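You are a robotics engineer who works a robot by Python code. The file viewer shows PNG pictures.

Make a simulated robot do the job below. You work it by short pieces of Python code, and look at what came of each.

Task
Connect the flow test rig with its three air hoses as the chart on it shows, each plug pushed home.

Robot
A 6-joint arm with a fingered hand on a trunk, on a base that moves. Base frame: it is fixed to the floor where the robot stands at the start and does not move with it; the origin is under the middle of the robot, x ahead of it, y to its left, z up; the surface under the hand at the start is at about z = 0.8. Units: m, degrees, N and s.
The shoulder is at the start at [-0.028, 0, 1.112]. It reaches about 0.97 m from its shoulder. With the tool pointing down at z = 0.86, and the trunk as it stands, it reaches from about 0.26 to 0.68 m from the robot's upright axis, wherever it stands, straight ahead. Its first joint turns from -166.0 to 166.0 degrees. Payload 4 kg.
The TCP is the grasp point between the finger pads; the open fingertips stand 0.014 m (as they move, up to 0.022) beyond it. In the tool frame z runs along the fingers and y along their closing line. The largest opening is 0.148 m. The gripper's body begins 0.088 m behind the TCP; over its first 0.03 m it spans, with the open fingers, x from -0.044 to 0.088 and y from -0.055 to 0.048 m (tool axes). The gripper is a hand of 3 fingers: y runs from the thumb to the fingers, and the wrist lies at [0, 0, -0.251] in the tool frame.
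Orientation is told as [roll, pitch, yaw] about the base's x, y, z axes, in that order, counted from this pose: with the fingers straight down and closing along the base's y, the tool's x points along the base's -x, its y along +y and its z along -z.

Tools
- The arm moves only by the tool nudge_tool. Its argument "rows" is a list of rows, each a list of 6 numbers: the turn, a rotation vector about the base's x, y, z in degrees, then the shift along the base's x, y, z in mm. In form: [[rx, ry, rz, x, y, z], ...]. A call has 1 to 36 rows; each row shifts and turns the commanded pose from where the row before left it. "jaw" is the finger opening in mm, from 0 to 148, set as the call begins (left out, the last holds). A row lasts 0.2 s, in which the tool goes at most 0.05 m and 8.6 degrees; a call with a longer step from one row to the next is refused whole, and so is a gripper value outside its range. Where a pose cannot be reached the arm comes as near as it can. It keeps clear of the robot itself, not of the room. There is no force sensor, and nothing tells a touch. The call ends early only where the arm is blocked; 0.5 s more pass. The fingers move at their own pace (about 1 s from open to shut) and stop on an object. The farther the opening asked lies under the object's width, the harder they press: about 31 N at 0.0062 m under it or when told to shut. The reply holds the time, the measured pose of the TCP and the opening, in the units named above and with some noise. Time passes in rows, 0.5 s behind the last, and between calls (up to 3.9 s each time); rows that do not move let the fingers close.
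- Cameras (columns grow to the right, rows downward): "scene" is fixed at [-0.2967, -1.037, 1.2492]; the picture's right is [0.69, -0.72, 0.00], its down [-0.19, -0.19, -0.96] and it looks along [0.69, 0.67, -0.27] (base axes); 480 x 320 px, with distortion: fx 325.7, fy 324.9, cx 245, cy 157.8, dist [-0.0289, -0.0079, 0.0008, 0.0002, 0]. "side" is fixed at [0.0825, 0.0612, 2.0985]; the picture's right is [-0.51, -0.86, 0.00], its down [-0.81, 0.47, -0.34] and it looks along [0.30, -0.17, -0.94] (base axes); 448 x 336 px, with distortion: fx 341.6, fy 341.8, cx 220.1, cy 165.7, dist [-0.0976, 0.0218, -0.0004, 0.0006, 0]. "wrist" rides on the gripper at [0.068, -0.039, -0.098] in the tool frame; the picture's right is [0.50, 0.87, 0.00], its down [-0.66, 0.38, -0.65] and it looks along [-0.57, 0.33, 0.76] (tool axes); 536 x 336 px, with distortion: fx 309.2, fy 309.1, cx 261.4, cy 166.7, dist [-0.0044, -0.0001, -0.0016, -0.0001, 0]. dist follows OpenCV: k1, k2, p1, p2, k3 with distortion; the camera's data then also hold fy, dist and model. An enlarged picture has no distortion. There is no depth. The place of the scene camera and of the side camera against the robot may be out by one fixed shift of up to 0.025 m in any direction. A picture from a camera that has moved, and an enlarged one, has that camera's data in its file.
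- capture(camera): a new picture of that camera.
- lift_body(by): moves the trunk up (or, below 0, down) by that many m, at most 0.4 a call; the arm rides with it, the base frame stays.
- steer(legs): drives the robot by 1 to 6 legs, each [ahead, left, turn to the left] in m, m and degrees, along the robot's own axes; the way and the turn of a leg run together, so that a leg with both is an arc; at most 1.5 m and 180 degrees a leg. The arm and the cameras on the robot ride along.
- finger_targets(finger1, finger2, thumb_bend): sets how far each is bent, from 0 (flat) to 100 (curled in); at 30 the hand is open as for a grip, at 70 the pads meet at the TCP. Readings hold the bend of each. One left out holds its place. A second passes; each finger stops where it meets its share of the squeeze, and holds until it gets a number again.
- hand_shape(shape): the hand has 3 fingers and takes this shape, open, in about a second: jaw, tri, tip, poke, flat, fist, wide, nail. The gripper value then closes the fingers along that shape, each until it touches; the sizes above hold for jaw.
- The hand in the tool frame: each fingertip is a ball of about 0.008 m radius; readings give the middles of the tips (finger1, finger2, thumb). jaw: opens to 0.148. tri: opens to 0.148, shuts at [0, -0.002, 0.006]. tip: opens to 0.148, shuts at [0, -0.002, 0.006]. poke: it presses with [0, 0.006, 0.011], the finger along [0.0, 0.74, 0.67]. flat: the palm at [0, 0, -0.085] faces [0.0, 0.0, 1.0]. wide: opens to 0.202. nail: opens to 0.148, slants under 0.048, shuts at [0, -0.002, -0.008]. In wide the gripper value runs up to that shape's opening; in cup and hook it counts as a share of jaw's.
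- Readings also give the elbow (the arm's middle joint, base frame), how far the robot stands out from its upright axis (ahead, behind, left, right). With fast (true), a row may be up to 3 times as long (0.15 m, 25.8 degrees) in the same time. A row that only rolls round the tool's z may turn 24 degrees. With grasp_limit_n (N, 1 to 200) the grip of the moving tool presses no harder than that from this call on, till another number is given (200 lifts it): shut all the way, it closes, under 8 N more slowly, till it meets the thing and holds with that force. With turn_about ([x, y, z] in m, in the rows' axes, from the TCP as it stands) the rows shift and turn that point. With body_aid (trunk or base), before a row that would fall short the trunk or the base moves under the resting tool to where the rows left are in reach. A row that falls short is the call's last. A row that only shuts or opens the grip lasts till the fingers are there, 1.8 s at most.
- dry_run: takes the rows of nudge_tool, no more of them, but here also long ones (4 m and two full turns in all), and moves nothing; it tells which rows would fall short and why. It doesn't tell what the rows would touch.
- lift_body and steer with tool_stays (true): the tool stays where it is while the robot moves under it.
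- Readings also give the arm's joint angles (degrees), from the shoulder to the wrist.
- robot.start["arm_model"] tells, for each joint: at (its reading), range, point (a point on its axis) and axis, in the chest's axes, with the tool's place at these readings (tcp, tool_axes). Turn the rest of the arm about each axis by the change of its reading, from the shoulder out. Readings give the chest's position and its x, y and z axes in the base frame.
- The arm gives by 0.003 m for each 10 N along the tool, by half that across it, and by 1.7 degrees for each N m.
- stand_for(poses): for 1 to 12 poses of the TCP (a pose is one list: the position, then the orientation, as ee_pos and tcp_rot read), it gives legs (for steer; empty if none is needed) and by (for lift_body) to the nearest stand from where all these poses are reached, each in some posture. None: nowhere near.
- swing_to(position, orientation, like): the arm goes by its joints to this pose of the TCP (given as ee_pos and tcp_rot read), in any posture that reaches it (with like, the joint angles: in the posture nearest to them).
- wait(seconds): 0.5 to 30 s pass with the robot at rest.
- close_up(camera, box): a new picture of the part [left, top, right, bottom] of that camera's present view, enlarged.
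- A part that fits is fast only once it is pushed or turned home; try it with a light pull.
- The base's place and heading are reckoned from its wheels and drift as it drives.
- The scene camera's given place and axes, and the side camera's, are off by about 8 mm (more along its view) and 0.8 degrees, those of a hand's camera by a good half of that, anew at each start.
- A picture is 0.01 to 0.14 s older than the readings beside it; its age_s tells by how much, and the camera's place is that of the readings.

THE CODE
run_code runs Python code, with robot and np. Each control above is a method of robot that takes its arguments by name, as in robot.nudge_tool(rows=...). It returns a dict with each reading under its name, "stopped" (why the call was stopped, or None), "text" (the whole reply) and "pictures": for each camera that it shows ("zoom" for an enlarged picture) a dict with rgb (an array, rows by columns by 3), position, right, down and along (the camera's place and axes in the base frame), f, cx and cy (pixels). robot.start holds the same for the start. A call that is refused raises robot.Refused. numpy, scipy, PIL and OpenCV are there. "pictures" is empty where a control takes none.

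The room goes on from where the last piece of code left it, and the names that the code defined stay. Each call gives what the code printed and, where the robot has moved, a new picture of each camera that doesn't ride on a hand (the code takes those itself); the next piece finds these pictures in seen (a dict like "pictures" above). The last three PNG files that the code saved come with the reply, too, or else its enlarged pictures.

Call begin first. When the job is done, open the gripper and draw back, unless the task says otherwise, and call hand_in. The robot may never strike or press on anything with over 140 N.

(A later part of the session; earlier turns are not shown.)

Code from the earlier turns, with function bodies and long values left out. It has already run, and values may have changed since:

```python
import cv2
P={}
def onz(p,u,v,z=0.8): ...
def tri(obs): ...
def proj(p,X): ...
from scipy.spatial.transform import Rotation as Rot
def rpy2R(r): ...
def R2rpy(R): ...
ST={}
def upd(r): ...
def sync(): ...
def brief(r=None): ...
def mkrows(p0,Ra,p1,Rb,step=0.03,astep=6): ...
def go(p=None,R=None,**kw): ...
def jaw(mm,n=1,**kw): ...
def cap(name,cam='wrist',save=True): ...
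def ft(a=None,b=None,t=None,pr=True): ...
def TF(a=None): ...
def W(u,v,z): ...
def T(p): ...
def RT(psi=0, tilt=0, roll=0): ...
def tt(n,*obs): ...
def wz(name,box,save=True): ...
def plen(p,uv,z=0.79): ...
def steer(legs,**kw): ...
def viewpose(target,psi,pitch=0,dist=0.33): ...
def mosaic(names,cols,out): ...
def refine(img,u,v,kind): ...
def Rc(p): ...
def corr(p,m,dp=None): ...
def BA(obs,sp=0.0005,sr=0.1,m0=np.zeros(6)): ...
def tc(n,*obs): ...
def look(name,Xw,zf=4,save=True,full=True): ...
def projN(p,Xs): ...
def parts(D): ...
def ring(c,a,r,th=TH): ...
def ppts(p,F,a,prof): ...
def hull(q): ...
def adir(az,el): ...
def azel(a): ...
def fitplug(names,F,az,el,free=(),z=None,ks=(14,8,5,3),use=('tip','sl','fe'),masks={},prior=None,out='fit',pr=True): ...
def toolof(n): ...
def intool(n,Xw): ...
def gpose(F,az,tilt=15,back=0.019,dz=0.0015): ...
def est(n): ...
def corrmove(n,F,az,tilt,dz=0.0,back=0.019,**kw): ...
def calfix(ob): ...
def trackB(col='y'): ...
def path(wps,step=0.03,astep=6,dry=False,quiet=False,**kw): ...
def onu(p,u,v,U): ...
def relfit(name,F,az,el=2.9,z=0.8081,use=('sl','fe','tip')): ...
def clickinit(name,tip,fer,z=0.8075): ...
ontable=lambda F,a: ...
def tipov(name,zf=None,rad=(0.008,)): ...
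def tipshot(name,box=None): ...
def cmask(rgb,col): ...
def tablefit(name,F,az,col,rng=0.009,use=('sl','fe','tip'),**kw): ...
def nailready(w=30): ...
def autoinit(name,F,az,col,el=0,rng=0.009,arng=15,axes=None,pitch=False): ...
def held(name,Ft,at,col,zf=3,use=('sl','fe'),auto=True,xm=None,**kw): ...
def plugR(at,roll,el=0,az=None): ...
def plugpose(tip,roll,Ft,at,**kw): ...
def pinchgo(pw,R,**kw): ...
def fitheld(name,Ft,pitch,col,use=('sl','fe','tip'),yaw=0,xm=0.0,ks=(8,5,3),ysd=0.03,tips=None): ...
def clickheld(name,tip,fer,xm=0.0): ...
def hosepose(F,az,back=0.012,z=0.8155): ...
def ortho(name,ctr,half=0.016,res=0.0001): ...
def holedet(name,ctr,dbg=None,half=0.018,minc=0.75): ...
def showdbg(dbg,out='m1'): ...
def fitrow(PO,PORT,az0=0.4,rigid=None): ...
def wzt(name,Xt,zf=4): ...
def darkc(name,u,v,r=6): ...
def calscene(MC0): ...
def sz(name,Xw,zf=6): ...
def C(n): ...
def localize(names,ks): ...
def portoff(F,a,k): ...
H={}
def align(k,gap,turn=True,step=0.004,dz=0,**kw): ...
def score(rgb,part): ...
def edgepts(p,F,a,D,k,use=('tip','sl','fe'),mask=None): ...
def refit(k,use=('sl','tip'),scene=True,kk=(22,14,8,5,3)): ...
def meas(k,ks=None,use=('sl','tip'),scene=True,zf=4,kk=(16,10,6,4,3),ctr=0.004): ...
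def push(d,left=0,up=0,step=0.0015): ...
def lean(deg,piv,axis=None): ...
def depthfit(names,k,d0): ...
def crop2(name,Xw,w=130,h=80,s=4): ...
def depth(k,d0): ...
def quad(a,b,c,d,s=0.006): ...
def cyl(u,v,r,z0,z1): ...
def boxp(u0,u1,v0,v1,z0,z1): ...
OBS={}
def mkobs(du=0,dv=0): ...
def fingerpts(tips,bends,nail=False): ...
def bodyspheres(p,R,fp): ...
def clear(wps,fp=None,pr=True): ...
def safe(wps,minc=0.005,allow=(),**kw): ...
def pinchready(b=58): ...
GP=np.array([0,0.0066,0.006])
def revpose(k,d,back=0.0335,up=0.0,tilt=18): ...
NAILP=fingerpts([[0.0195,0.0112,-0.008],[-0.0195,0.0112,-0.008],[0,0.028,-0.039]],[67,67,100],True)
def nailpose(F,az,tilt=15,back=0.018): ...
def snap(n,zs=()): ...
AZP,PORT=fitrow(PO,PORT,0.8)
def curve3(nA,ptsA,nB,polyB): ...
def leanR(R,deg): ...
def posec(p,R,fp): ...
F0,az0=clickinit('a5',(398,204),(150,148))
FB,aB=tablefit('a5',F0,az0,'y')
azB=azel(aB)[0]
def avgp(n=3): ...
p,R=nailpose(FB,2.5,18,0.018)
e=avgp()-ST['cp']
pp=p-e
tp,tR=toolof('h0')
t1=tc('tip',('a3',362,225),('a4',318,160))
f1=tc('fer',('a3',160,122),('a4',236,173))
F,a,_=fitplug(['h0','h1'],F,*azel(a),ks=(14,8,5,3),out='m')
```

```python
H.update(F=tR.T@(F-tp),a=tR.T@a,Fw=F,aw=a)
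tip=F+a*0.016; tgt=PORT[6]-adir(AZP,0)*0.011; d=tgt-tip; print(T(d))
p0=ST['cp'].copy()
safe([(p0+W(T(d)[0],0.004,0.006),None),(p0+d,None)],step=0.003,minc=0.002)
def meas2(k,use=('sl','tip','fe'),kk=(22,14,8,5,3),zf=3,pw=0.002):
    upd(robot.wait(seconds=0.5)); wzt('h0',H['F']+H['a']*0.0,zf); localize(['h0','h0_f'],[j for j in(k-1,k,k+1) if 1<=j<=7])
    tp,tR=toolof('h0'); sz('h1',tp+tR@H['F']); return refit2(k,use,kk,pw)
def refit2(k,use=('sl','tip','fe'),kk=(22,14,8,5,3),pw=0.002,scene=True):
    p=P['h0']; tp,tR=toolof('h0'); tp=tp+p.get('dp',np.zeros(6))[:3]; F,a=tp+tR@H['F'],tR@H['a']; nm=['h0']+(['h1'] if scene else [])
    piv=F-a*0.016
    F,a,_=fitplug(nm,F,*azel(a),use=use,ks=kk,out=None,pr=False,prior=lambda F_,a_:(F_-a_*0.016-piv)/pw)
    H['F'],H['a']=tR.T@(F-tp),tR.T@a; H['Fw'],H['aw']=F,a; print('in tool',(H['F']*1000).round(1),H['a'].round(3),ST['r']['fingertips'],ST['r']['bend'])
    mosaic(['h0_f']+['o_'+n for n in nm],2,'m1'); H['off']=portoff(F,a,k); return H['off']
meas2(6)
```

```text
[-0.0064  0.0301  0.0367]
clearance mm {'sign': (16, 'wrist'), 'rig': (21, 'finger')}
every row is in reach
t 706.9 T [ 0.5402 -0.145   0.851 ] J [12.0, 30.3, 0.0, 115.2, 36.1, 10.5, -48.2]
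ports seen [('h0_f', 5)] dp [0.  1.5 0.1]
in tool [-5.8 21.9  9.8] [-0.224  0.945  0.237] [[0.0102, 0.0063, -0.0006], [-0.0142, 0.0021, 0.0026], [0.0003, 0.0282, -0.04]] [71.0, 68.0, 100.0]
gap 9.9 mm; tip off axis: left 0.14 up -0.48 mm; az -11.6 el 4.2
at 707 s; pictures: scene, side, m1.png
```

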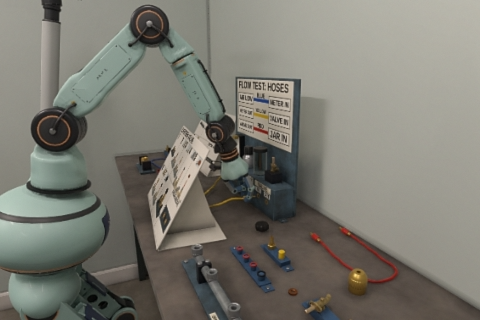

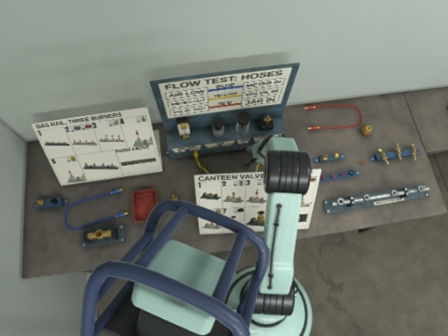

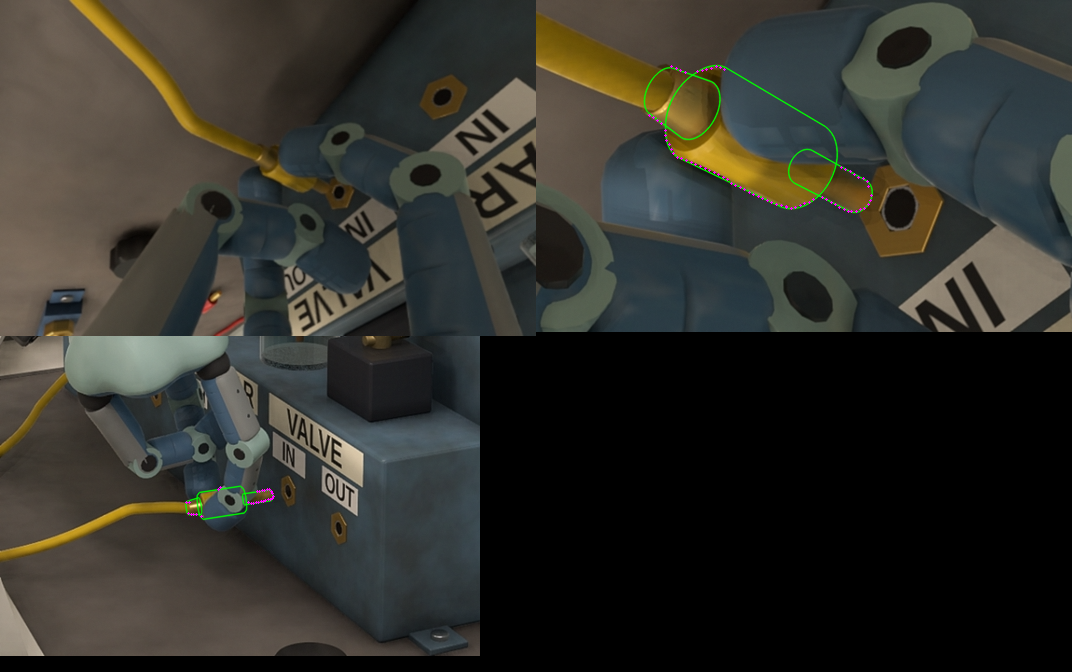

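```python
print('port6 proj',proj(C('h0'),PORT[6]),'scene',proj(C('h1'),PORT[6]))
dbg=[]; print(holedet('h0',PORT[6],dbg,minc=0.4))
def alignpose(k,gap,fy=1.0,fe=1.0):
    n=adir(AZP,0); a=H['aw']; tip=H['Fw']+a*0.016; az,el=azel(a)
    R1=Rot.from_euler('z',(AZP-az)*fy,degrees=True).as_matrix(); a1=R1@a; hz=np.cross(a1,[0,0,1.]); hz/=np.linalg.norm(hz)
    Rr=Rot.from_rotvec(-hz*np.radians(el*fe)).as_matrix()@R1
    r=ST['cR']@(H['F']+H['a']*0.016); d=(PORT[k]-n*gap)-tip
    return ST['cp']+r+d-Rr@r,Rr@ST['cR']
fp=fingerpts(ST['r']['fingertips'],ST['r']['bend'])
for fy in (1,0.6,0.3):
    for gap in (0,-0.005,-0.009):
        p_,R_=alignpose(6,gap,fy); Cw,rr,lab=bodyspheres(p_,R_,fp); d=OBS['rig'].query(Cw)[0]-rr
        print(fy,gap,np.round(d[:14]*1000).astype(int).tolist(),posec(p_,R_,fp))
```

```text
port6 proj [363.44   207.0386] scene [287.4967 155.1399]
(array([363.2828, 207.944 ]), array([ 0.49  , -0.3632,  0.8511]), np.float64(3.535045426031936), 0.6849212646484375)
1 0 [30, 25, 26, 23, 32, 44, 57, 22, 13, 9, 2, 13, 28, 44] (2, 'rig', 'finger')
1 -0.005 [25, 20, 21, 18, 28, 40, 54, 17, 8, 4, -3, 9, 25, 41] (-3, 'rig', 'finger')
1 -0.009 [21, 16, 17, 14, 24, 37, 51, 13, 4, 0, -7, 6, 22, 39] (-7, 'rig', 'finger')
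0.6 0 [29, 23, 23, 19, 29, 41, 55, 23, 14, 12, 5, 16, 30, 46] (5, 'rig', 'finger')
0.6 -0.005 [24, 18, 18, 14, 24, 37, 52, 18, 9, 7, 0, 12, 27, 43] (0, 'rig', 'finger')
0.6 -0.009 [20, 14, 14, 10, 20, 34, 49, 14, 5, 3, -3, 8, 24, 41] (-3, 'rig', 'finger')
0.3 0 [28, 21, 20, 16, 26, 39, 53, 24, 16, 14, 8, 18, 32, 47] (8, 'rig', 'finger')
0.3 -0.005 [23, 16, 15, 11, 21, 35, 50, 19, 11, 9, 3, 14, 28, 44] (3, 'rig', 'finger')
0.3 -0.009 [19, 12, 11, 7, 18, 32, 47, 15, 7, 5, -1, 10, 26, 42] (-1, 'rig', 'finger')
at 707 s; pictures: none, as the robot has not moved
```

```python
p_,R_=alignpose(6,0.008,0.75); safe([(p_,R_)],step=0.002,astep=1.5,minc=0.002); meas2(6)
p_,R_=alignpose(6,0.003,0.0); safe([(p_,R_)],step=0.002,astep=1.5,minc=0.002); meas2(6)
```

```text
clearance mm {'rig': (12, 'finger'), 'shelf': (24, 'finger')}
every row is in reach
t 709.1 T [ 0.5429 -0.1505  0.8534] J [13.7, 31.4, 0.0, 110.3, 26.8, 19.5, -48.5]
ports seen [('h0', 6), ('h0_f', 5), ('h0_f', 6)] dp [ 0.2  0.4 -0.5]
in tool [-5.9 22.1 10. ] [-0.214  0.952  0.22 ] [[0.0102, 0.0063, -0.0006], [-0.0142, 0.001, 0.003], [0.0003, 0.0282, -0.04]] [71.0, 69.0, 100.0]
gap 7.7 mm; tip off axis: left 0.84 up -0.70 mm; az -2.2 el 0.9
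clearance mm {'rig': (7, 'finger'), 'shelf': (19, 'finger')}
every row is in reach
t 710.5 T [ 0.5466 -0.1513  0.8546] J [13.5, 32.0, 0.0, 108.3, 23.0, 21.7, -44.5]
ports seen [('h0_f', 5)] dp [ 0.5 -1.1  0.5]
in tool [-6.5 22.2 10.3] [-0.226  0.947  0.23 ] [[0.0102, 0.0063, -0.0006], [-0.0142, 0.001, 0.003], [0.0003, 0.0282, -0.04]] [71.0, 69.0, 100.0]
gap 3.7 mm; tip off axis: left -0.90 up 0.17 mm; az -2.7 el -0.8
at 711 s; pictures: scene, side, m1.png
```

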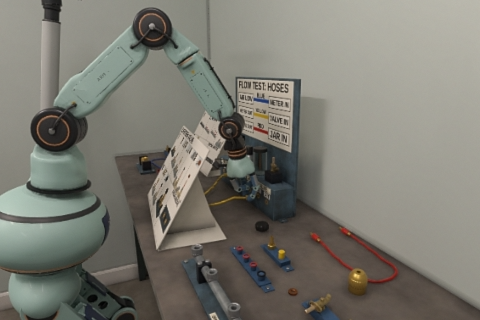

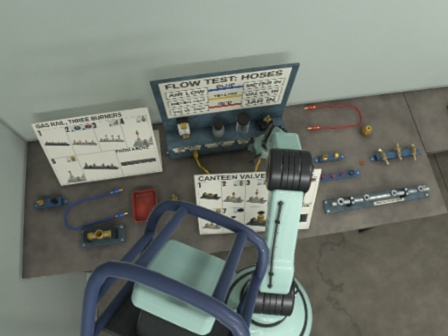

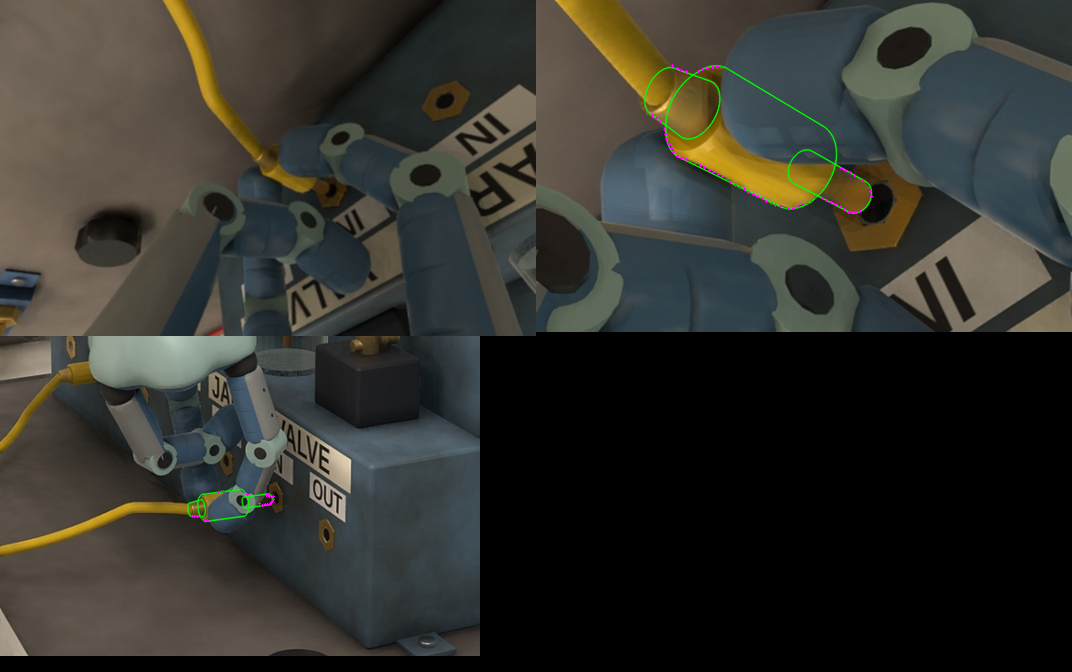

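```python
def nutov(name,k,scale=2,half=70):
    c=C(name); n=adir(AZP,0); lat=np.cross([0,0,1.],n); up=np.array([0,0,1.]); im=P[name]['rgb']
    uv=proj(c,PORT[k]); x0,y0=int(uv[0])-half-20,int(uv[1])-half
    A=np.float32([[scale,0,-x0*scale],[0,scale,-y0*scale]]); big=cv2.warpAffine(im,A,(2*half*scale+40,2*half*scale),flags=cv2.INTER_CUBIC); big=(255*(big/255.)**0.7).astype(np.uint8)
    def dr(X,col): q=(projN(c,X)-[x0,y0])*scale; cv2.polylines(big,[np.round(q*16).astype(np.int32)],True,col,1,cv2.LINE_AA,4)
    th=np.linspace(0,2*np.pi,40)[:,None]; dr(PORT[k]+0.0035*(np.cos(th)*lat+np.sin(th)*up),(0,255,0))
    t6=(np.arange(6)*np.pi/3)[:,None]; dr(PORT[k]+0.0098*(np.sin(t6)*lat+np.cos(t6)*up),(0,255,0))
    tip=H['Fw']+H['aw']*0.016; dr(tip+0.003*(np.cos(th)*lat+np.sin(th)*up),(255,0,255))
    P['n_'+name]={'rgb':big}; return 'n_'+name
mosaic([nutov('h0',6,3),nutov('h1',6,6,35)],2,'m')
```

```text
at 711 s; pictures: m.png
```

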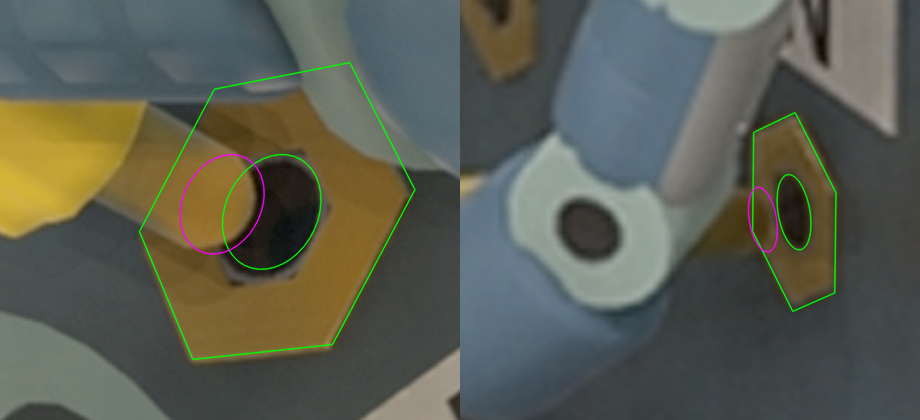

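```python
push(0.002,0.0005,0,step=0.001); push(0.004,0,0,step=0.001)
meas2(6,kk=(14,8,5,3)); mosaic([nutov('h0',6,3),nutov('h1',6,6,35)],2,'m')
```

```text
t 712.1 T [ 0.5492 -0.1517  0.8567] J [13.5, 32.2, 0.0, 107.7, 22.5, 22.1, -44.0]
t 713.2 T [ 0.5522 -0.1514  0.8554] J [13.3, 32.6, 0.0, 106.8, 22.0, 22.5, -43.3]
ports seen [('h0_f', 5)] dp [0.  0.3 0.1]
in tool [-6.3 21.6 10.5] [-0.241  0.933  0.266] [[0.0102, 0.0063, -0.0006], [-0.0142, 0.001, 0.003], [0.0002, 0.0281, -0.0389]] [71.0, 69.0, 100.0]
gap -3.4 mm; tip off axis: left -0.93 up -0.82 mm; az -3.7 el -3.1
at 714 s; pictures: scene, side, m1.png, m.png
```

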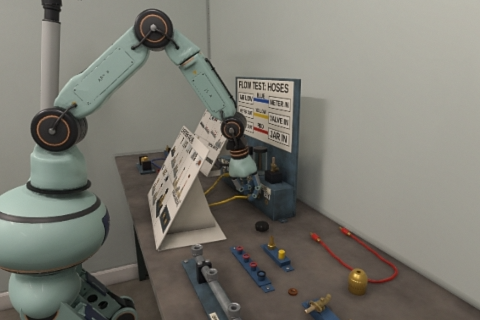

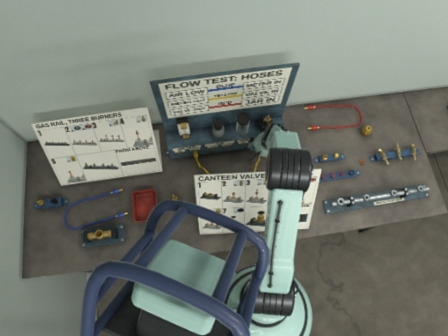

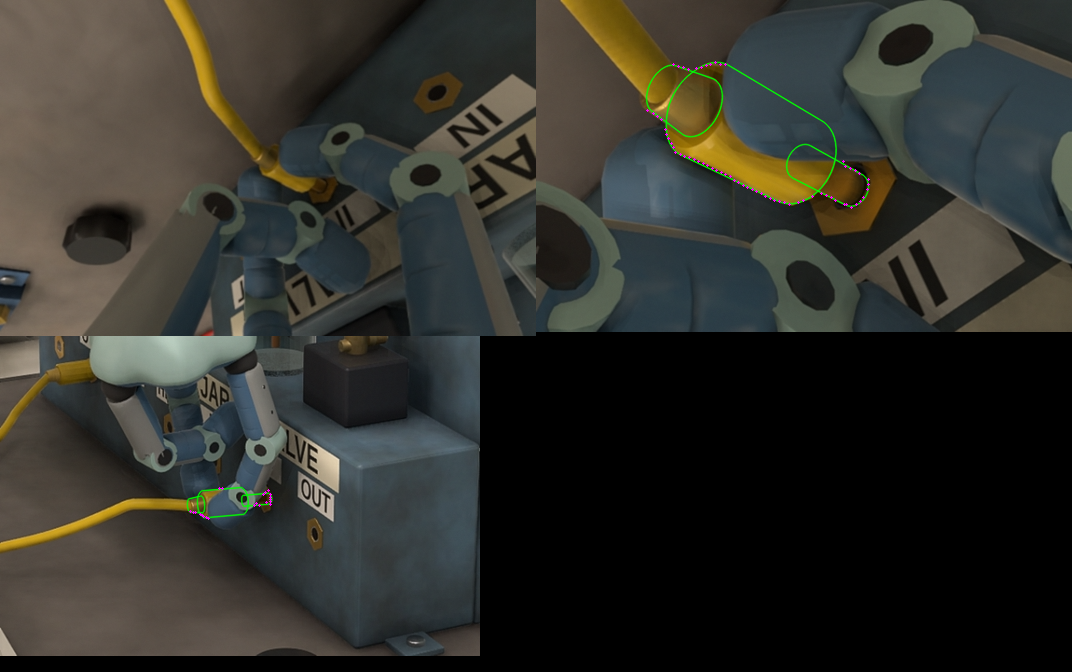

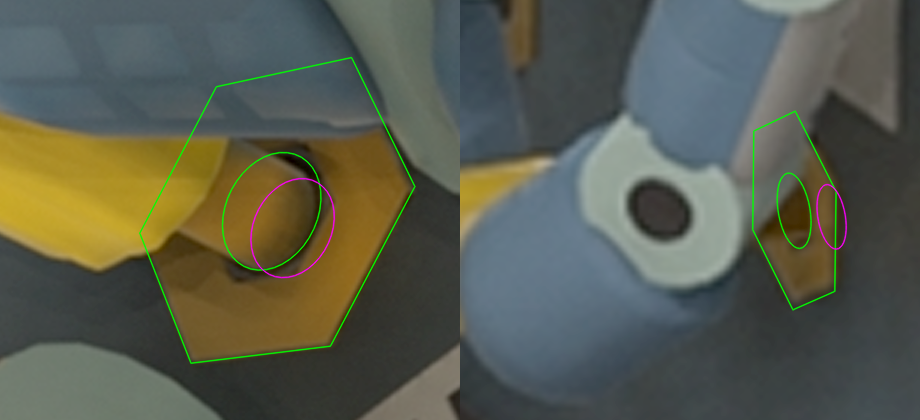

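```python
piv=H['F']-H['a']*0.017
lean(-4,piv,axis=[0,0,1]); push(0.002,0,-0.0004,step=0.001); lean(-3,piv,axis=[0,0,1]); lean(2,piv)
meas2(6,use=('sl','fe'),kk=(14,8,5,3)); fp=fingerpts(ST['r']['fingertips'],ST['r']['bend']); print(posec(ST['cp'],ST['cR'],fp),T(ST['cp']),T(ST['p']))
```

```text
t 714.7 T [ 0.5524 -0.151   0.8549] J [12.9, 32.4, 0.0, 107.3, 20.5, 21.5, -37.8]
tool z [ 0.2208  0.0476 -0.9742]
t 715.6 T [ 0.5561 -0.1514  0.8545] J [12.8, 32.8, 0.0, 106.7, 20.1, 21.7, -37.4]
t 716.4 T [ 0.556  -0.1509  0.8546] J [12.4, 32.6, 0.0, 107.1, 18.6, 21.0, -32.4]
tool z [ 0.223   0.0359 -0.9742]
t 717.1 T [ 0.5558 -0.1519  0.855 ] J [12.9, 32.0, 0.0, 108.9, 23.9, 18.3, -38.2]
tool z [ 0.2568  0.0365 -0.9658]
ports seen [('h0_f', 5)] dp [0.9 0.7 1. ]
in tool [-2.7 21.5 10.6] [-0.087  0.958  0.275] [[0.0109, 0.0039, 0.0004], [-0.0146, 0.0021, 0.003], [-0.0002, 0.0282, -0.0404]] [71.0, 69.0, 100.0]
gap -4.8 mm; tip off axis: left 0.39 up -0.53 mm; az -1.6 el -1.0
(6, 'rig', 'finger') [ 0.5529 -0.1494  0.8552] [ 0.555  -0.1518  0.8557]
at 718 s; pictures: scene, side, m1.png
```

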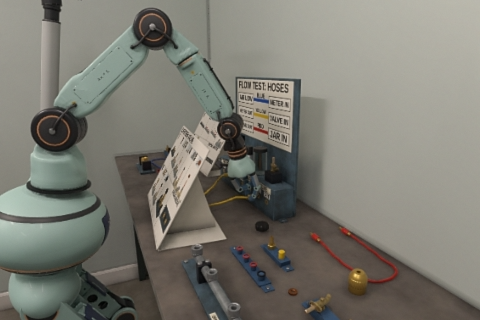

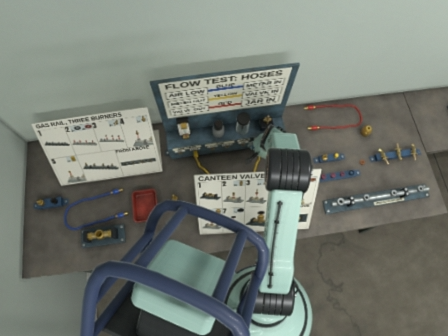

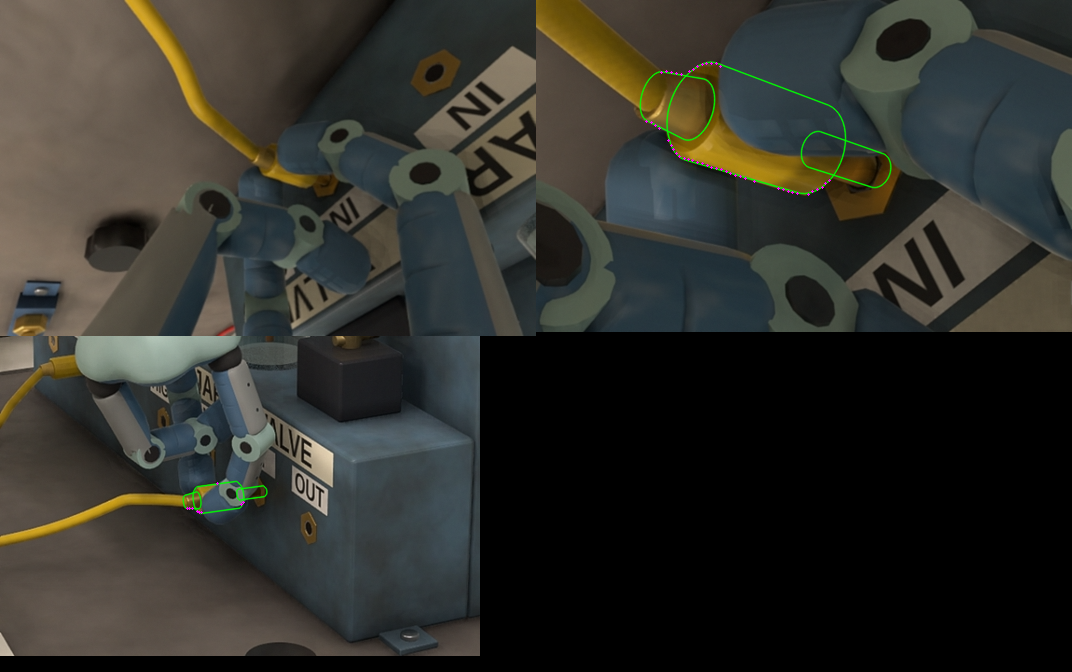

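```python
piv=H['F']-H['a']*0.017
lean(-2,piv,axis=[0,0,1]); lean(1.5,piv); push(0.0025,0,0,step=0.001); push(0.0025,0,0,step=0.001)
meas2(6,use=('sl','fe'),kk=(14,8,5,3)); fp=fingerpts(ST['r']['fingertips'],ST['r']['bend']); print(posec(ST['cp'],ST['cR'],fp),T(ST['cp']),T(avgp(2)))
```

```text
t 718.5 T [ 0.5564 -0.1503  0.855 ] J [12.6, 31.9, 0.0, 108.9, 22.2, 18.1, -34.4]
tool z [ 0.2579  0.0275 -0.9658]
t 719.0 T [ 0.5551 -0.1511  0.8538] J [12.6, 31.7, 0.0, 110.3, 26.6, 15.6, -38.9]
tool z [ 0.2831  0.0279 -0.9587]
t 720.0 T [ 0.5569 -0.1498  0.8542] J [12.5, 31.8, 0.0, 110.0, 26.2, 15.7, -38.4]
t 720.9 T [ 0.5595 -0.1504  0.8551] J [12.5, 32.0, 0.0, 109.6, 25.7, 16.0, -37.9]
ports seen [('h0_f', 5)] dp [1.4 1.3 1. ]
in tool [-2.4 19.3  9.9] [-0.086  0.961  0.264] [[0.0098, 0.0032, -0.0004], [-0.0125, -0.0007, 0.0027], [-0.0002, 0.0282, -0.0404]] [71.0, 69.0, 100.0]
gap -5.9 mm; tip off axis: left 0.26 up -0.08 mm; az -3.4 el 1.1
(5, 'rig', 'finger') [ 0.5578 -0.1491  0.855 ] [ 0.5597 -0.1504  0.8551]
at 722 s; pictures: scene, side, m1.png
```

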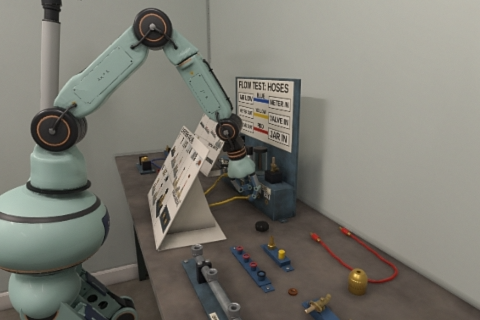

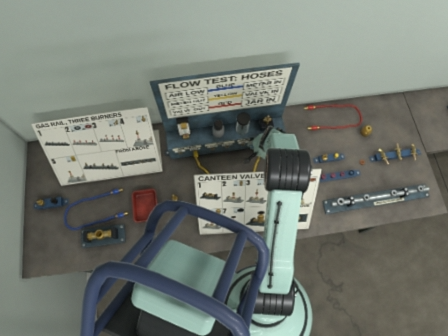

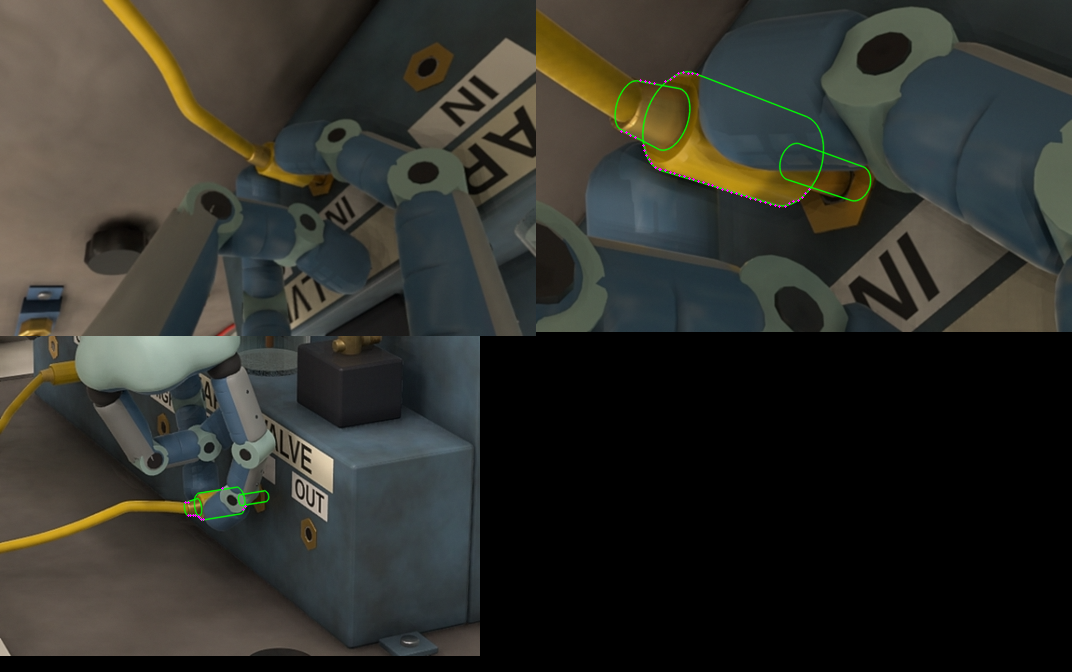

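```python
push(0,-0.0015,0.0003,step=0.001)
meas2(6,use=('sl','fe'),kk=(14,8,5,3)); print(T(ST['cp']),T(avgp(2)))
```

```text
t 723.2 T [ 0.5588 -0.1501  0.8549] J [12.6, 32.0, 0.0, 109.5, 25.8, 16.0, -38.1]
ports seen [('h0_f', 5)] dp [ 0.  -0.3  0. ]
in tool [-2.2 19.3 10.2] [-0.059  0.963  0.263] [[0.0098, 0.0032, -0.0004], [-0.0125, -0.0007, 0.0027], [-0.0002, 0.0282, -0.0404]] [71.0, 69.0, 100.0]
gap -6.0 mm; tip off axis: left 0.17 up 0.23 mm; az -1.8 el 1.3
[ 0.5578 -0.1506  0.8553] [ 0.5589 -0.15    0.8548]
at 725 s; pictures: scene, side, m1.png
```

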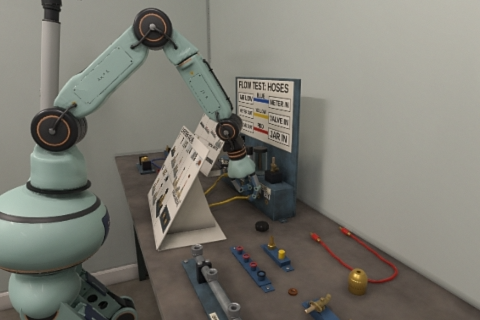

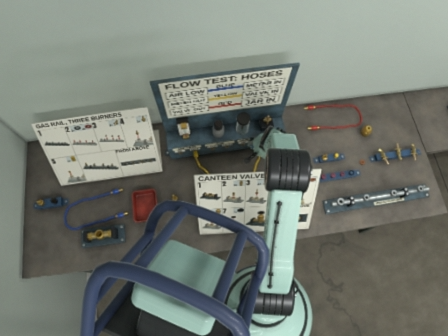

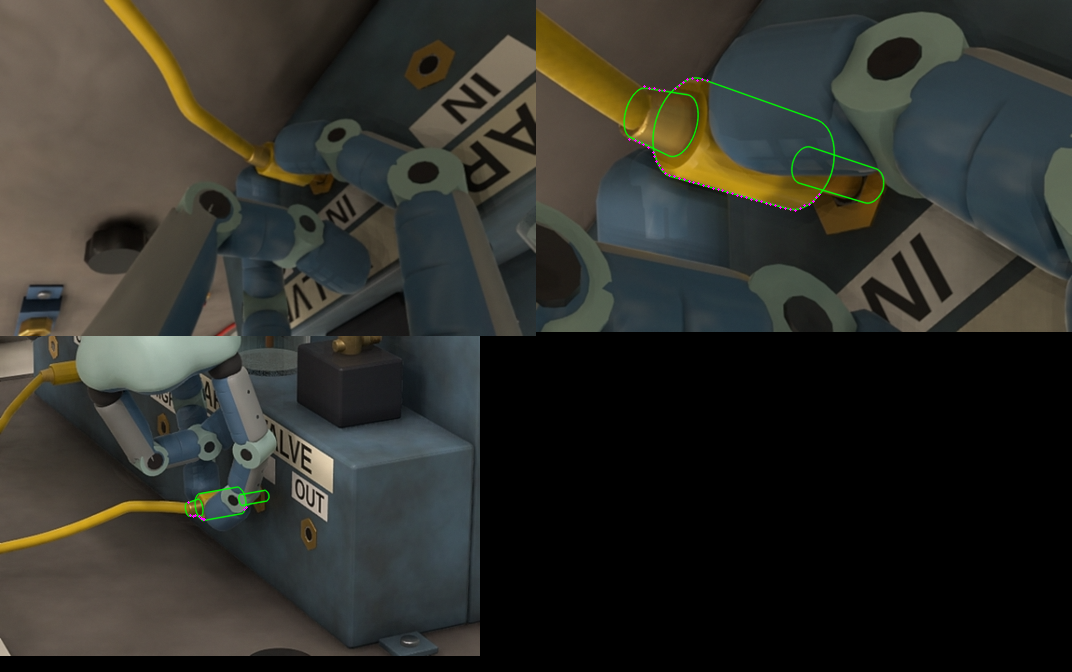

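```python
piv=H['F']-H['a']*0.017
lean(3,piv); push(0,-0.0007,0.0004,step=0.001); meas2(6,use=('sl','fe'),kk=(14,8,5,3)); push(0.002,0,0,step=0.001)
meas2(6,use=('sl','fe'),kk=(14,8,5,3)); print(T(ST['cp']),T(avgp(2)))
```

```text
t 725.5 T [ 0.5593 -0.1501  0.855 ] J [12.9, 31.4, 0.0, 112.1, 38.8, 12.1, -51.0]
tool z [ 0.3329  0.0286 -0.9425]
t 725.8 T [ 0.5573 -0.1521  0.8552] J [13.0, 31.4, 0.0, 112.1, 39.0, 12.1, -51.3]
ports seen [('h0_f', 5)] dp [ 0.4 -0.2  0.6]
in tool [-2.4 18.9 11.8] [-0.061  0.941  0.332] [[0.0109, 0.0028, -0.0006], [-0.0125, -0.0007, 0.0027], [-0.0001, 0.0282, -0.0406]] [71.0, 69.0, 100.0]
gap -6.5 mm; tip off axis: left -1.23 up -0.42 mm; az -2.1 el 0.3
t 726.9 T [ 0.56   -0.1535  0.8551] J [13.0, 31.5, 0.0, 111.8, 38.5, 12.3, -50.9]
ports seen [('h0_f', 5)] dp [0.4 0.7 0.4]
in tool [-1.7 18.  11.4] [-0.035  0.943  0.332] [[0.0104, 0.0022, -0.0008], [-0.0125, -0.0007, 0.0027], [-0.0001, 0.0282, -0.0406]] [71.0, 70.0, 100.0]
gap -6.6 mm; tip off axis: left -0.85 up -0.38 mm; az -0.7 el 0.3
[ 0.5596 -0.1513  0.8555] [ 0.5601 -0.1536  0.855 ]
at 728 s; pictures: scene, side, m1.png
```

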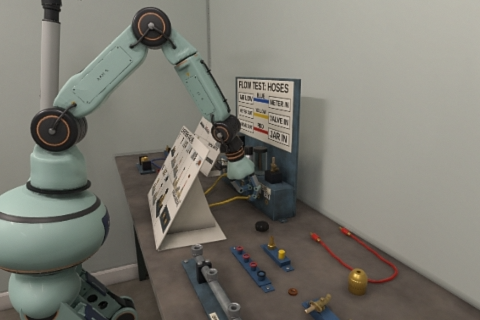

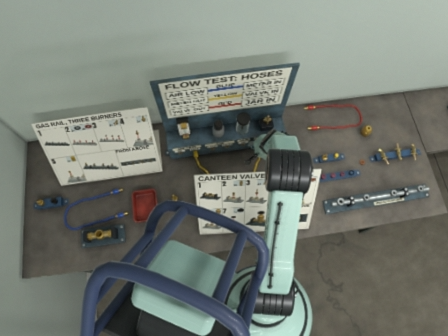

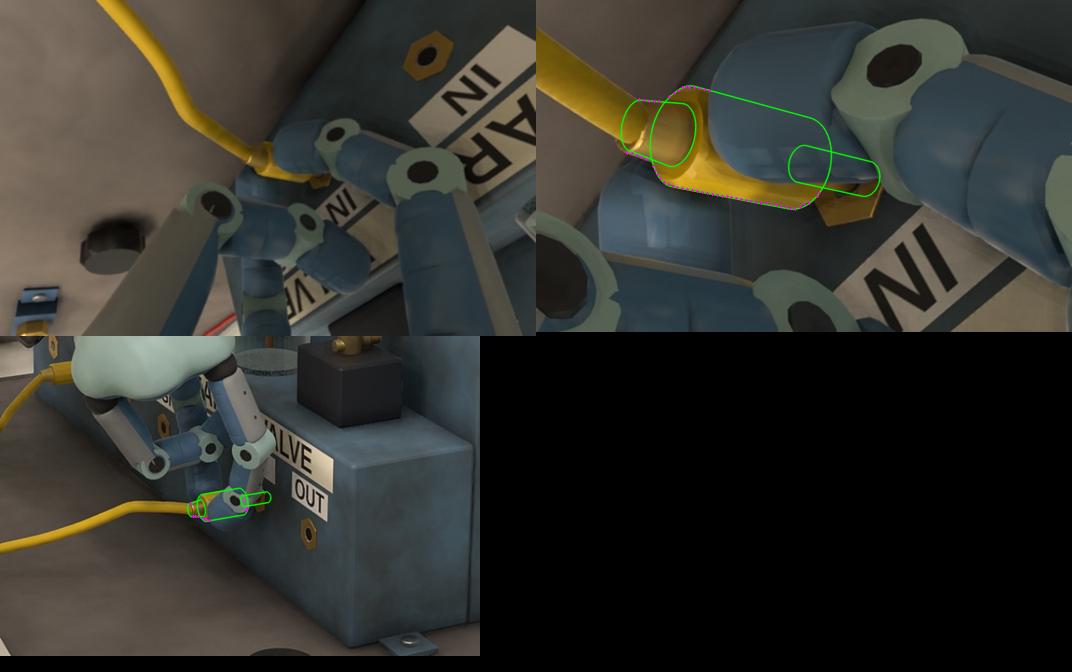

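```python
push(-0.0025,0.0005,0,step=0.001)
ft(66,66); upd(robot.wait(seconds=0.5)); sz('a1',PORT[6]-adir(0,0)*0.02,6)
ft(62,62); sz('a2',PORT[6]-adir(0,0)*0.02,6); cap('a3',save=False)
mosaic(['a1','a2','a3'],2,'m')
```

```text
t 729.3 T [ 0.5595 -0.1509  0.8556] J [12.9, 31.4, 0.0, 112.2, 39.1, 12.0, -51.4]
(66, 66, None) 0.0364 [66.0, 66.0, 100.0] [[0.0139, 0.0087, 0.0054], [-0.0136, 0.0069, 0.0062], [0.0, 0.0285, -0.0391]] None
(62, 62, None) 0.0358 [62.0, 62.0, 100.0] [[0.0187, 0.0129, 0.0056], [-0.0199, 0.0125, 0.006], [0.0003, 0.0286, -0.0378]] None
at 732 s; pictures: scene, side, m.png
```

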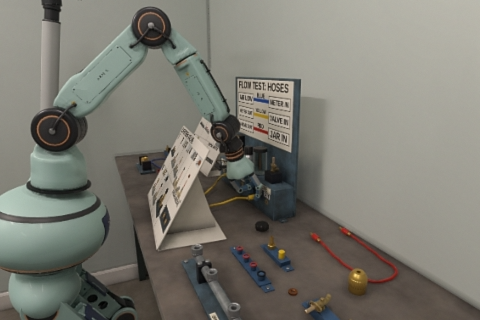

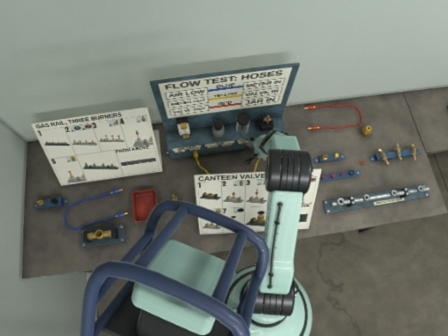

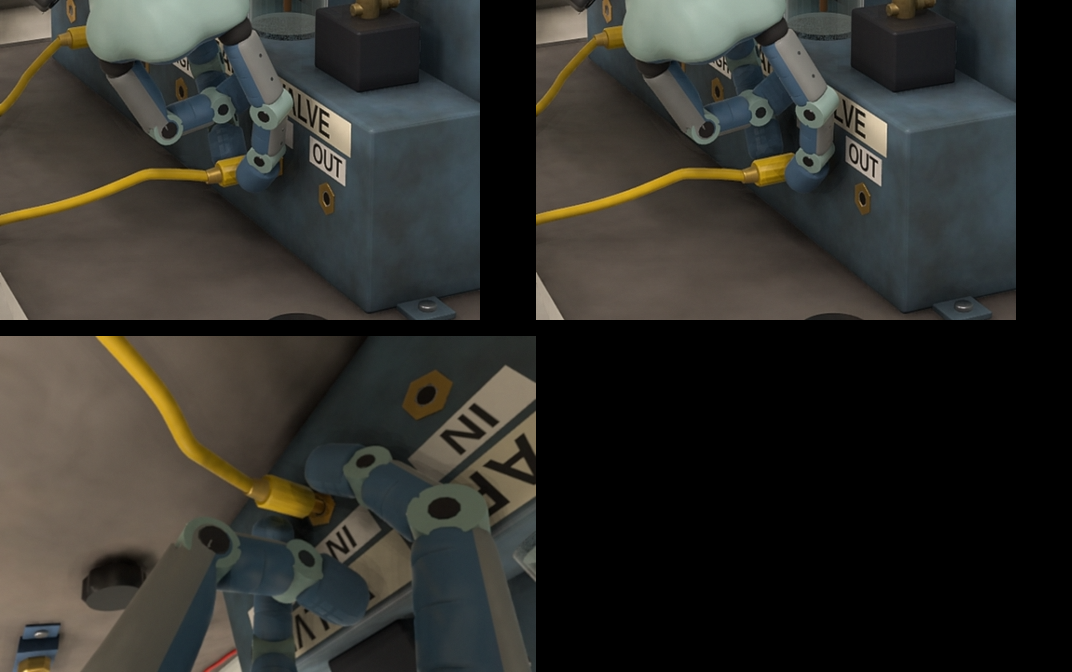

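```python
push(-0.005,0,0.002,step=0.002); push(-0.004,0,0.025,step=0.005)
safe([(W(0.53,-0.15,0.915),RT(0,5)),(W(0.515,-0.15,0.925),RT(0,0))],step=0.01)
d6=depth(6,0.0065)
pr,Rr_=revpose(6,d6,0.0345,up=-0.0012)
wps=[(W(0.513,-0.15,0.945),RT(-60,0)),(W(0.513,-0.15,0.95),RT(-120,0)),(W(0.513,-0.15,0.95),RT(-175,0)),(W(0.525,-0.152,0.91),RT(AZP-180,-12)),(pr+[0,0,0.03],Rr_),(pr,Rr_),(pr+adir(AZP,0)*0.018,Rr_)]
clear(wps[:-2]); path(wps,dry=True); print(T(pr))
```

```text
t 732.9 T [ 0.5536 -0.1522  0.8564] J [13.1, 30.7, 0.0, 113.2, 40.4, 11.9, -52.8]
t 734.3 T [ 0.549  -0.1517  0.8833] J [13.4, 27.0, 0.0, 114.2, 33.8, 14.1, -46.3]
clearance mm {'rig': (18, 'finger')}
every row is in reach
t 735.9 T [ 0.5177 -0.1526  0.9256] J [11.5, 25.6, 0.0, 103.0, 2.7, 42.9, -12.8]
depth 5.9 mm (sleeve to nut 10.1) dz -0.6 tcp [ 0.5177 -0.1525  0.9253] cmd [ 0.515 -0.15   0.925] [[0.0187, 0.0129, 0.0056], [-0.0199, 0.0125, 0.006], [0.0003, 0.0286, -0.0378]]
clearance mm {'shelf': (18, 'finger')}
every row is in reach
[ 0.5502 -0.1537  0.8576]
at 736 s; pictures: scene, side, m1.png
```

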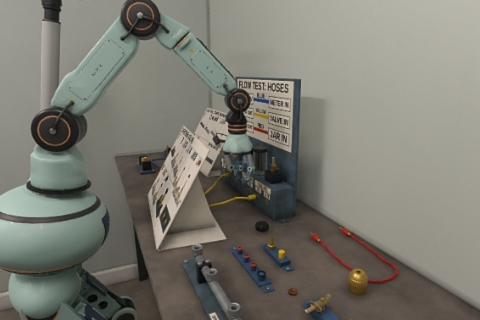

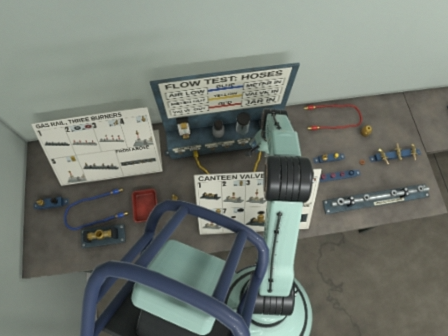

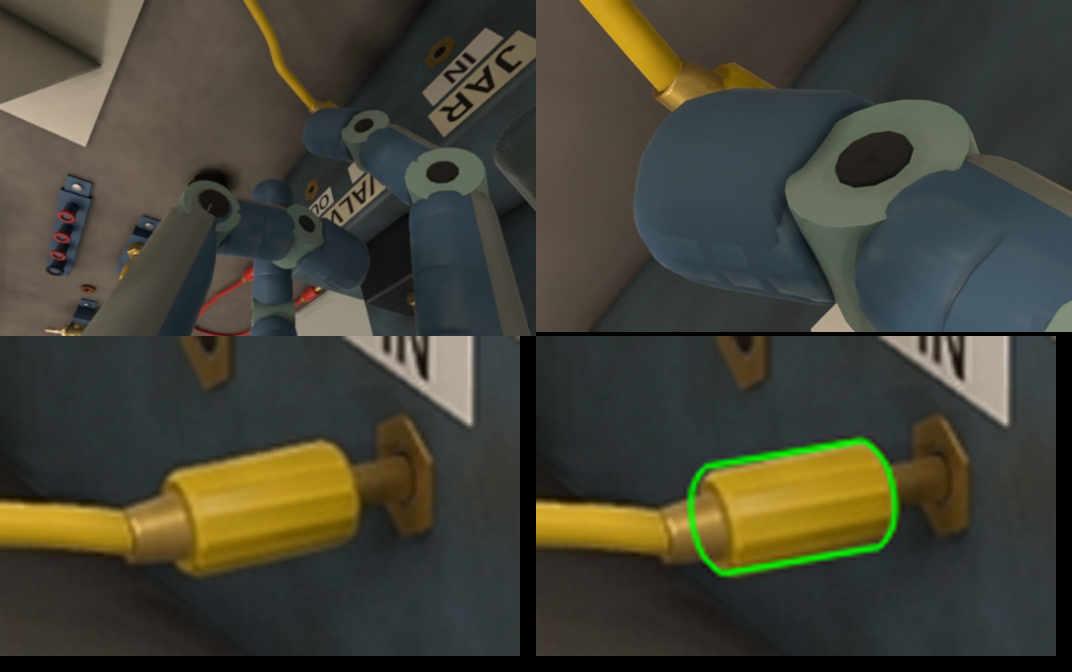

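```python
safe(wps[:-2],astep=8,step=0.015); ft(60,60)
H.update(Fw=PORT[6]-adir(AZP,0)*0.010,aw=adir(AZP,2)); 
def measin(k,d,use=('sl','fe'),scene=True):
    upd(robot.wait(seconds=0.5)); n=adir(AZP,0); F=PORT[k]-n*(0.016-d)
    look('h0',F-n*0.012,3,save=False); localize(['h0','h0_f'],[j for j in(k-2,k-1,k+1,k+2) if 1<=j<=7]); nm=['h0']
    if scene: sz('h1',F); nm.append('h1')
    def prior(F_,a_):
        s=(PORT[k]+n*0.003-F_)@n/(a_@n); o=F_+a_*s-PORT[k]-n*0.003; return list(o/0.0002)
    F,a,_=fitplug(nm,F,AZP,1,use=use,ks=(16,10,6,4,3),prior=prior,out=None,pr=False)
    mosaic(['h0_f']+['o_'+x for x in nm],2,'m1'); fe=F-a*0.0345; dp=P['h0'].get('dp',np.zeros(6))[:3]
    tp,tR=toolof('h0'); g=tp+dp+tR@GP; o=fe-g; lat=np.cross([0,0,1.],n)
    print('depth %.1f az %.1f el %.1f | grip point is: ahead %.1f left %.1f up %.1f'%((0.016-(PORT[k]-F)@n)*1000,azel(a)[0]-AZP,azel(a)[1],o@n*1000,o@lat*1000,o[2]*1000),ST['r']['fingertips'],'lag',(T(ST['cp']-ST['p'])*1000).round(1))
    return 0.016-(PORT[k]-F)@n,np.array([o@n,o@lat,o[2]])
d6,o=measin(6,0.006)
```

```text
clearance mm {'shelf': (18, 'finger')}
every row is in reach
t 742.7 T [ 0.5523 -0.153   0.8864] J [12.5, 27.3, 0.0, 111.7, 19.6, 16.6, 149.4]
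(60, 60, None) 0.0369 [60.0, 60.0, 100.0] [[0.0232, 0.0127, 0.0063], [-0.0233, 0.0129, 0.0057], [0.0003, 0.0286, -0.0378]] None
ports seen [] dp [0. 0. 0.]
depth 6.6 az -0.6 el 1.5 | grip point is: ahead -2.3 left 1.7 up -29.1 [[0.0232, 0.0127, 0.0063], [-0.0233, 0.0129, 0.0057], [0.0003, 0.0286, -0.0378]] lag [-1.8 -0.4  1.2]
at 744 s; pictures: scene, side, m1.png
```

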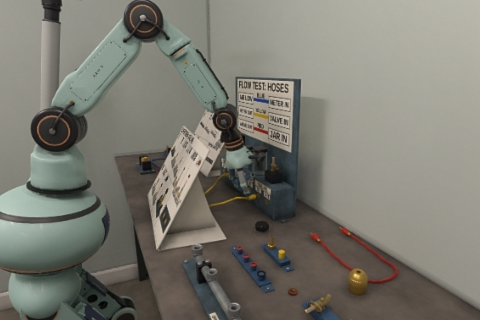

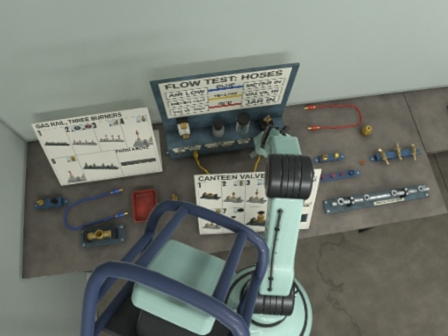

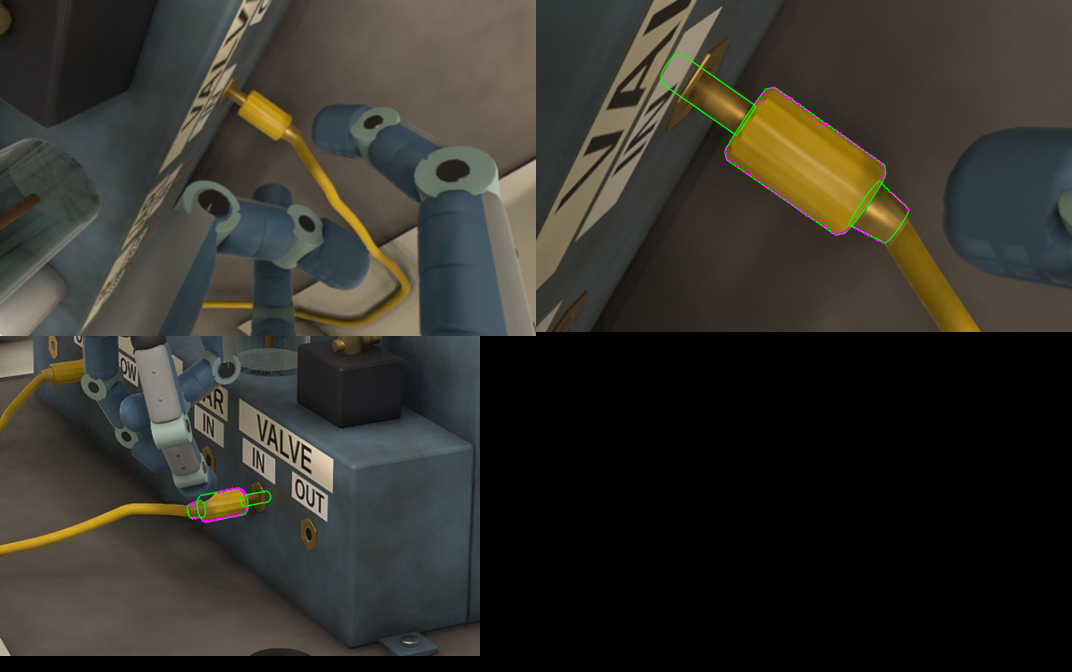

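```python
push(-0.0022,0.001,-0.0295,step=0.005); d6,o=measin(6,0.0066)
ft(64,64); d6,o=measin(6,0.0066)
```

```text
t 745.7 T [ 0.5502 -0.1547  0.8574] J [12.6, 30.5, 0.0, 112.3, 25.1, 13.2, 143.5]
ports seen [] dp [0. 0. 0.]
depth 5.2 az -1.7 el 2.9 | grip point is: ahead 0.5 left 2.6 up -1.8 [[0.0232, 0.0127, 0.0063], [-0.0233, 0.0129, 0.0057], [0.0003, 0.0286, -0.0378]] lag [-2.3  2.1  0.3]
(64, 64, None) 0.0357 [64.0, 64.0, 100.0] [[0.0173, 0.0095, 0.0061], [-0.0171, 0.0102, 0.0058], [0.0003, 0.0286, -0.0378]] None
ports seen [] dp [0. 0. 0.]
depth 5.2 az -1.3 el 2.9 | grip point is: ahead 0.5 left 2.3 up -1.8 [[0.0173, 0.0095, 0.0061], [-0.0171, 0.0088, 0.006], [0.0003, 0.0286, -0.0378]] lag [-2.3  2.1  0.3]
at 748 s; pictures: scene, side, m1.png
```

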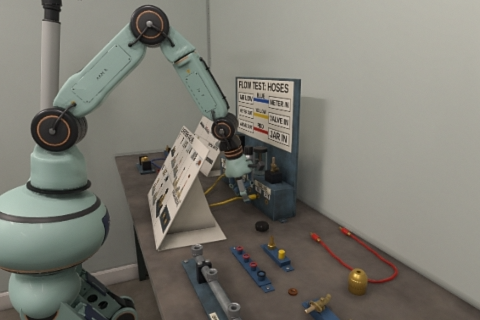

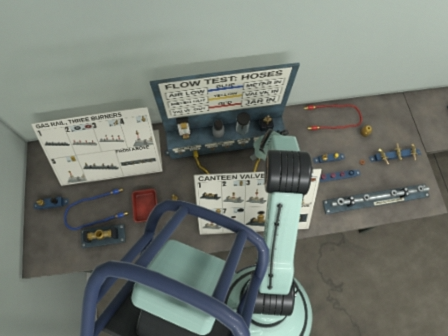

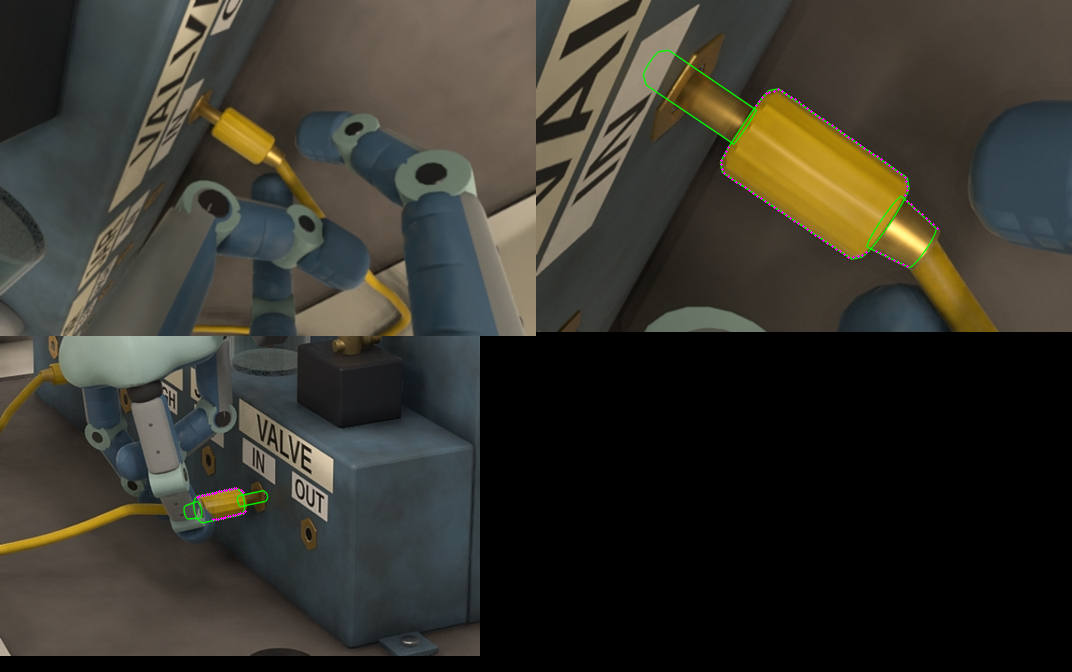

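```python
push(0,0.002,-0.0012,step=0.001); ft(67,67); d6,o=measin(6,0.0055,use=('sl',))
ft(69,69); d6,o=measin(6,0.0055,use=('sl',))
```

```text
t 748.5 T [ 0.5513 -0.1533  0.8571] J [12.3, 30.5, 0.0, 112.5, 25.1, 12.9, 143.9]
(67, 67, None) 0.0352 [67.0, 67.0, 100.0] [[0.0119, 0.0069, 0.0058], [-0.012, 0.0066, 0.0058], [0.0003, 0.0286, -0.0378]] None
ports seen [] dp [0. 0. 0.]
depth 5.3 az 1.3 el 1.2 | grip point is: ahead 0.4 left -1.8 up -0.4 [[0.0119, 0.0069, 0.0058], [-0.012, 0.0066, 0.0058], [0.0003, 0.0286, -0.0378]] lag [-3.3  2.6 -0.2]
(69, 69, None) 0.0373 [68.0, 69.0, 100.0] [[0.0097, 0.0046, 0.0061], [-0.0087, 0.0043, 0.0059], [0.0004, 0.0282, -0.0384]] None
ports seen [] dp [0. 0. 0.]
depth 5.5 az 2.4 el -0.3 | grip point is: ahead 1.2 left -4.0 up 1.0 [[0.0138, 0.0045, 0.0047], [-0.0048, 0.0044, 0.0052], [0.0001, 0.0283, -0.0398]] lag [-1.4  2.1 -2. ]
at 752 s; pictures: scene, side, m1.png
```

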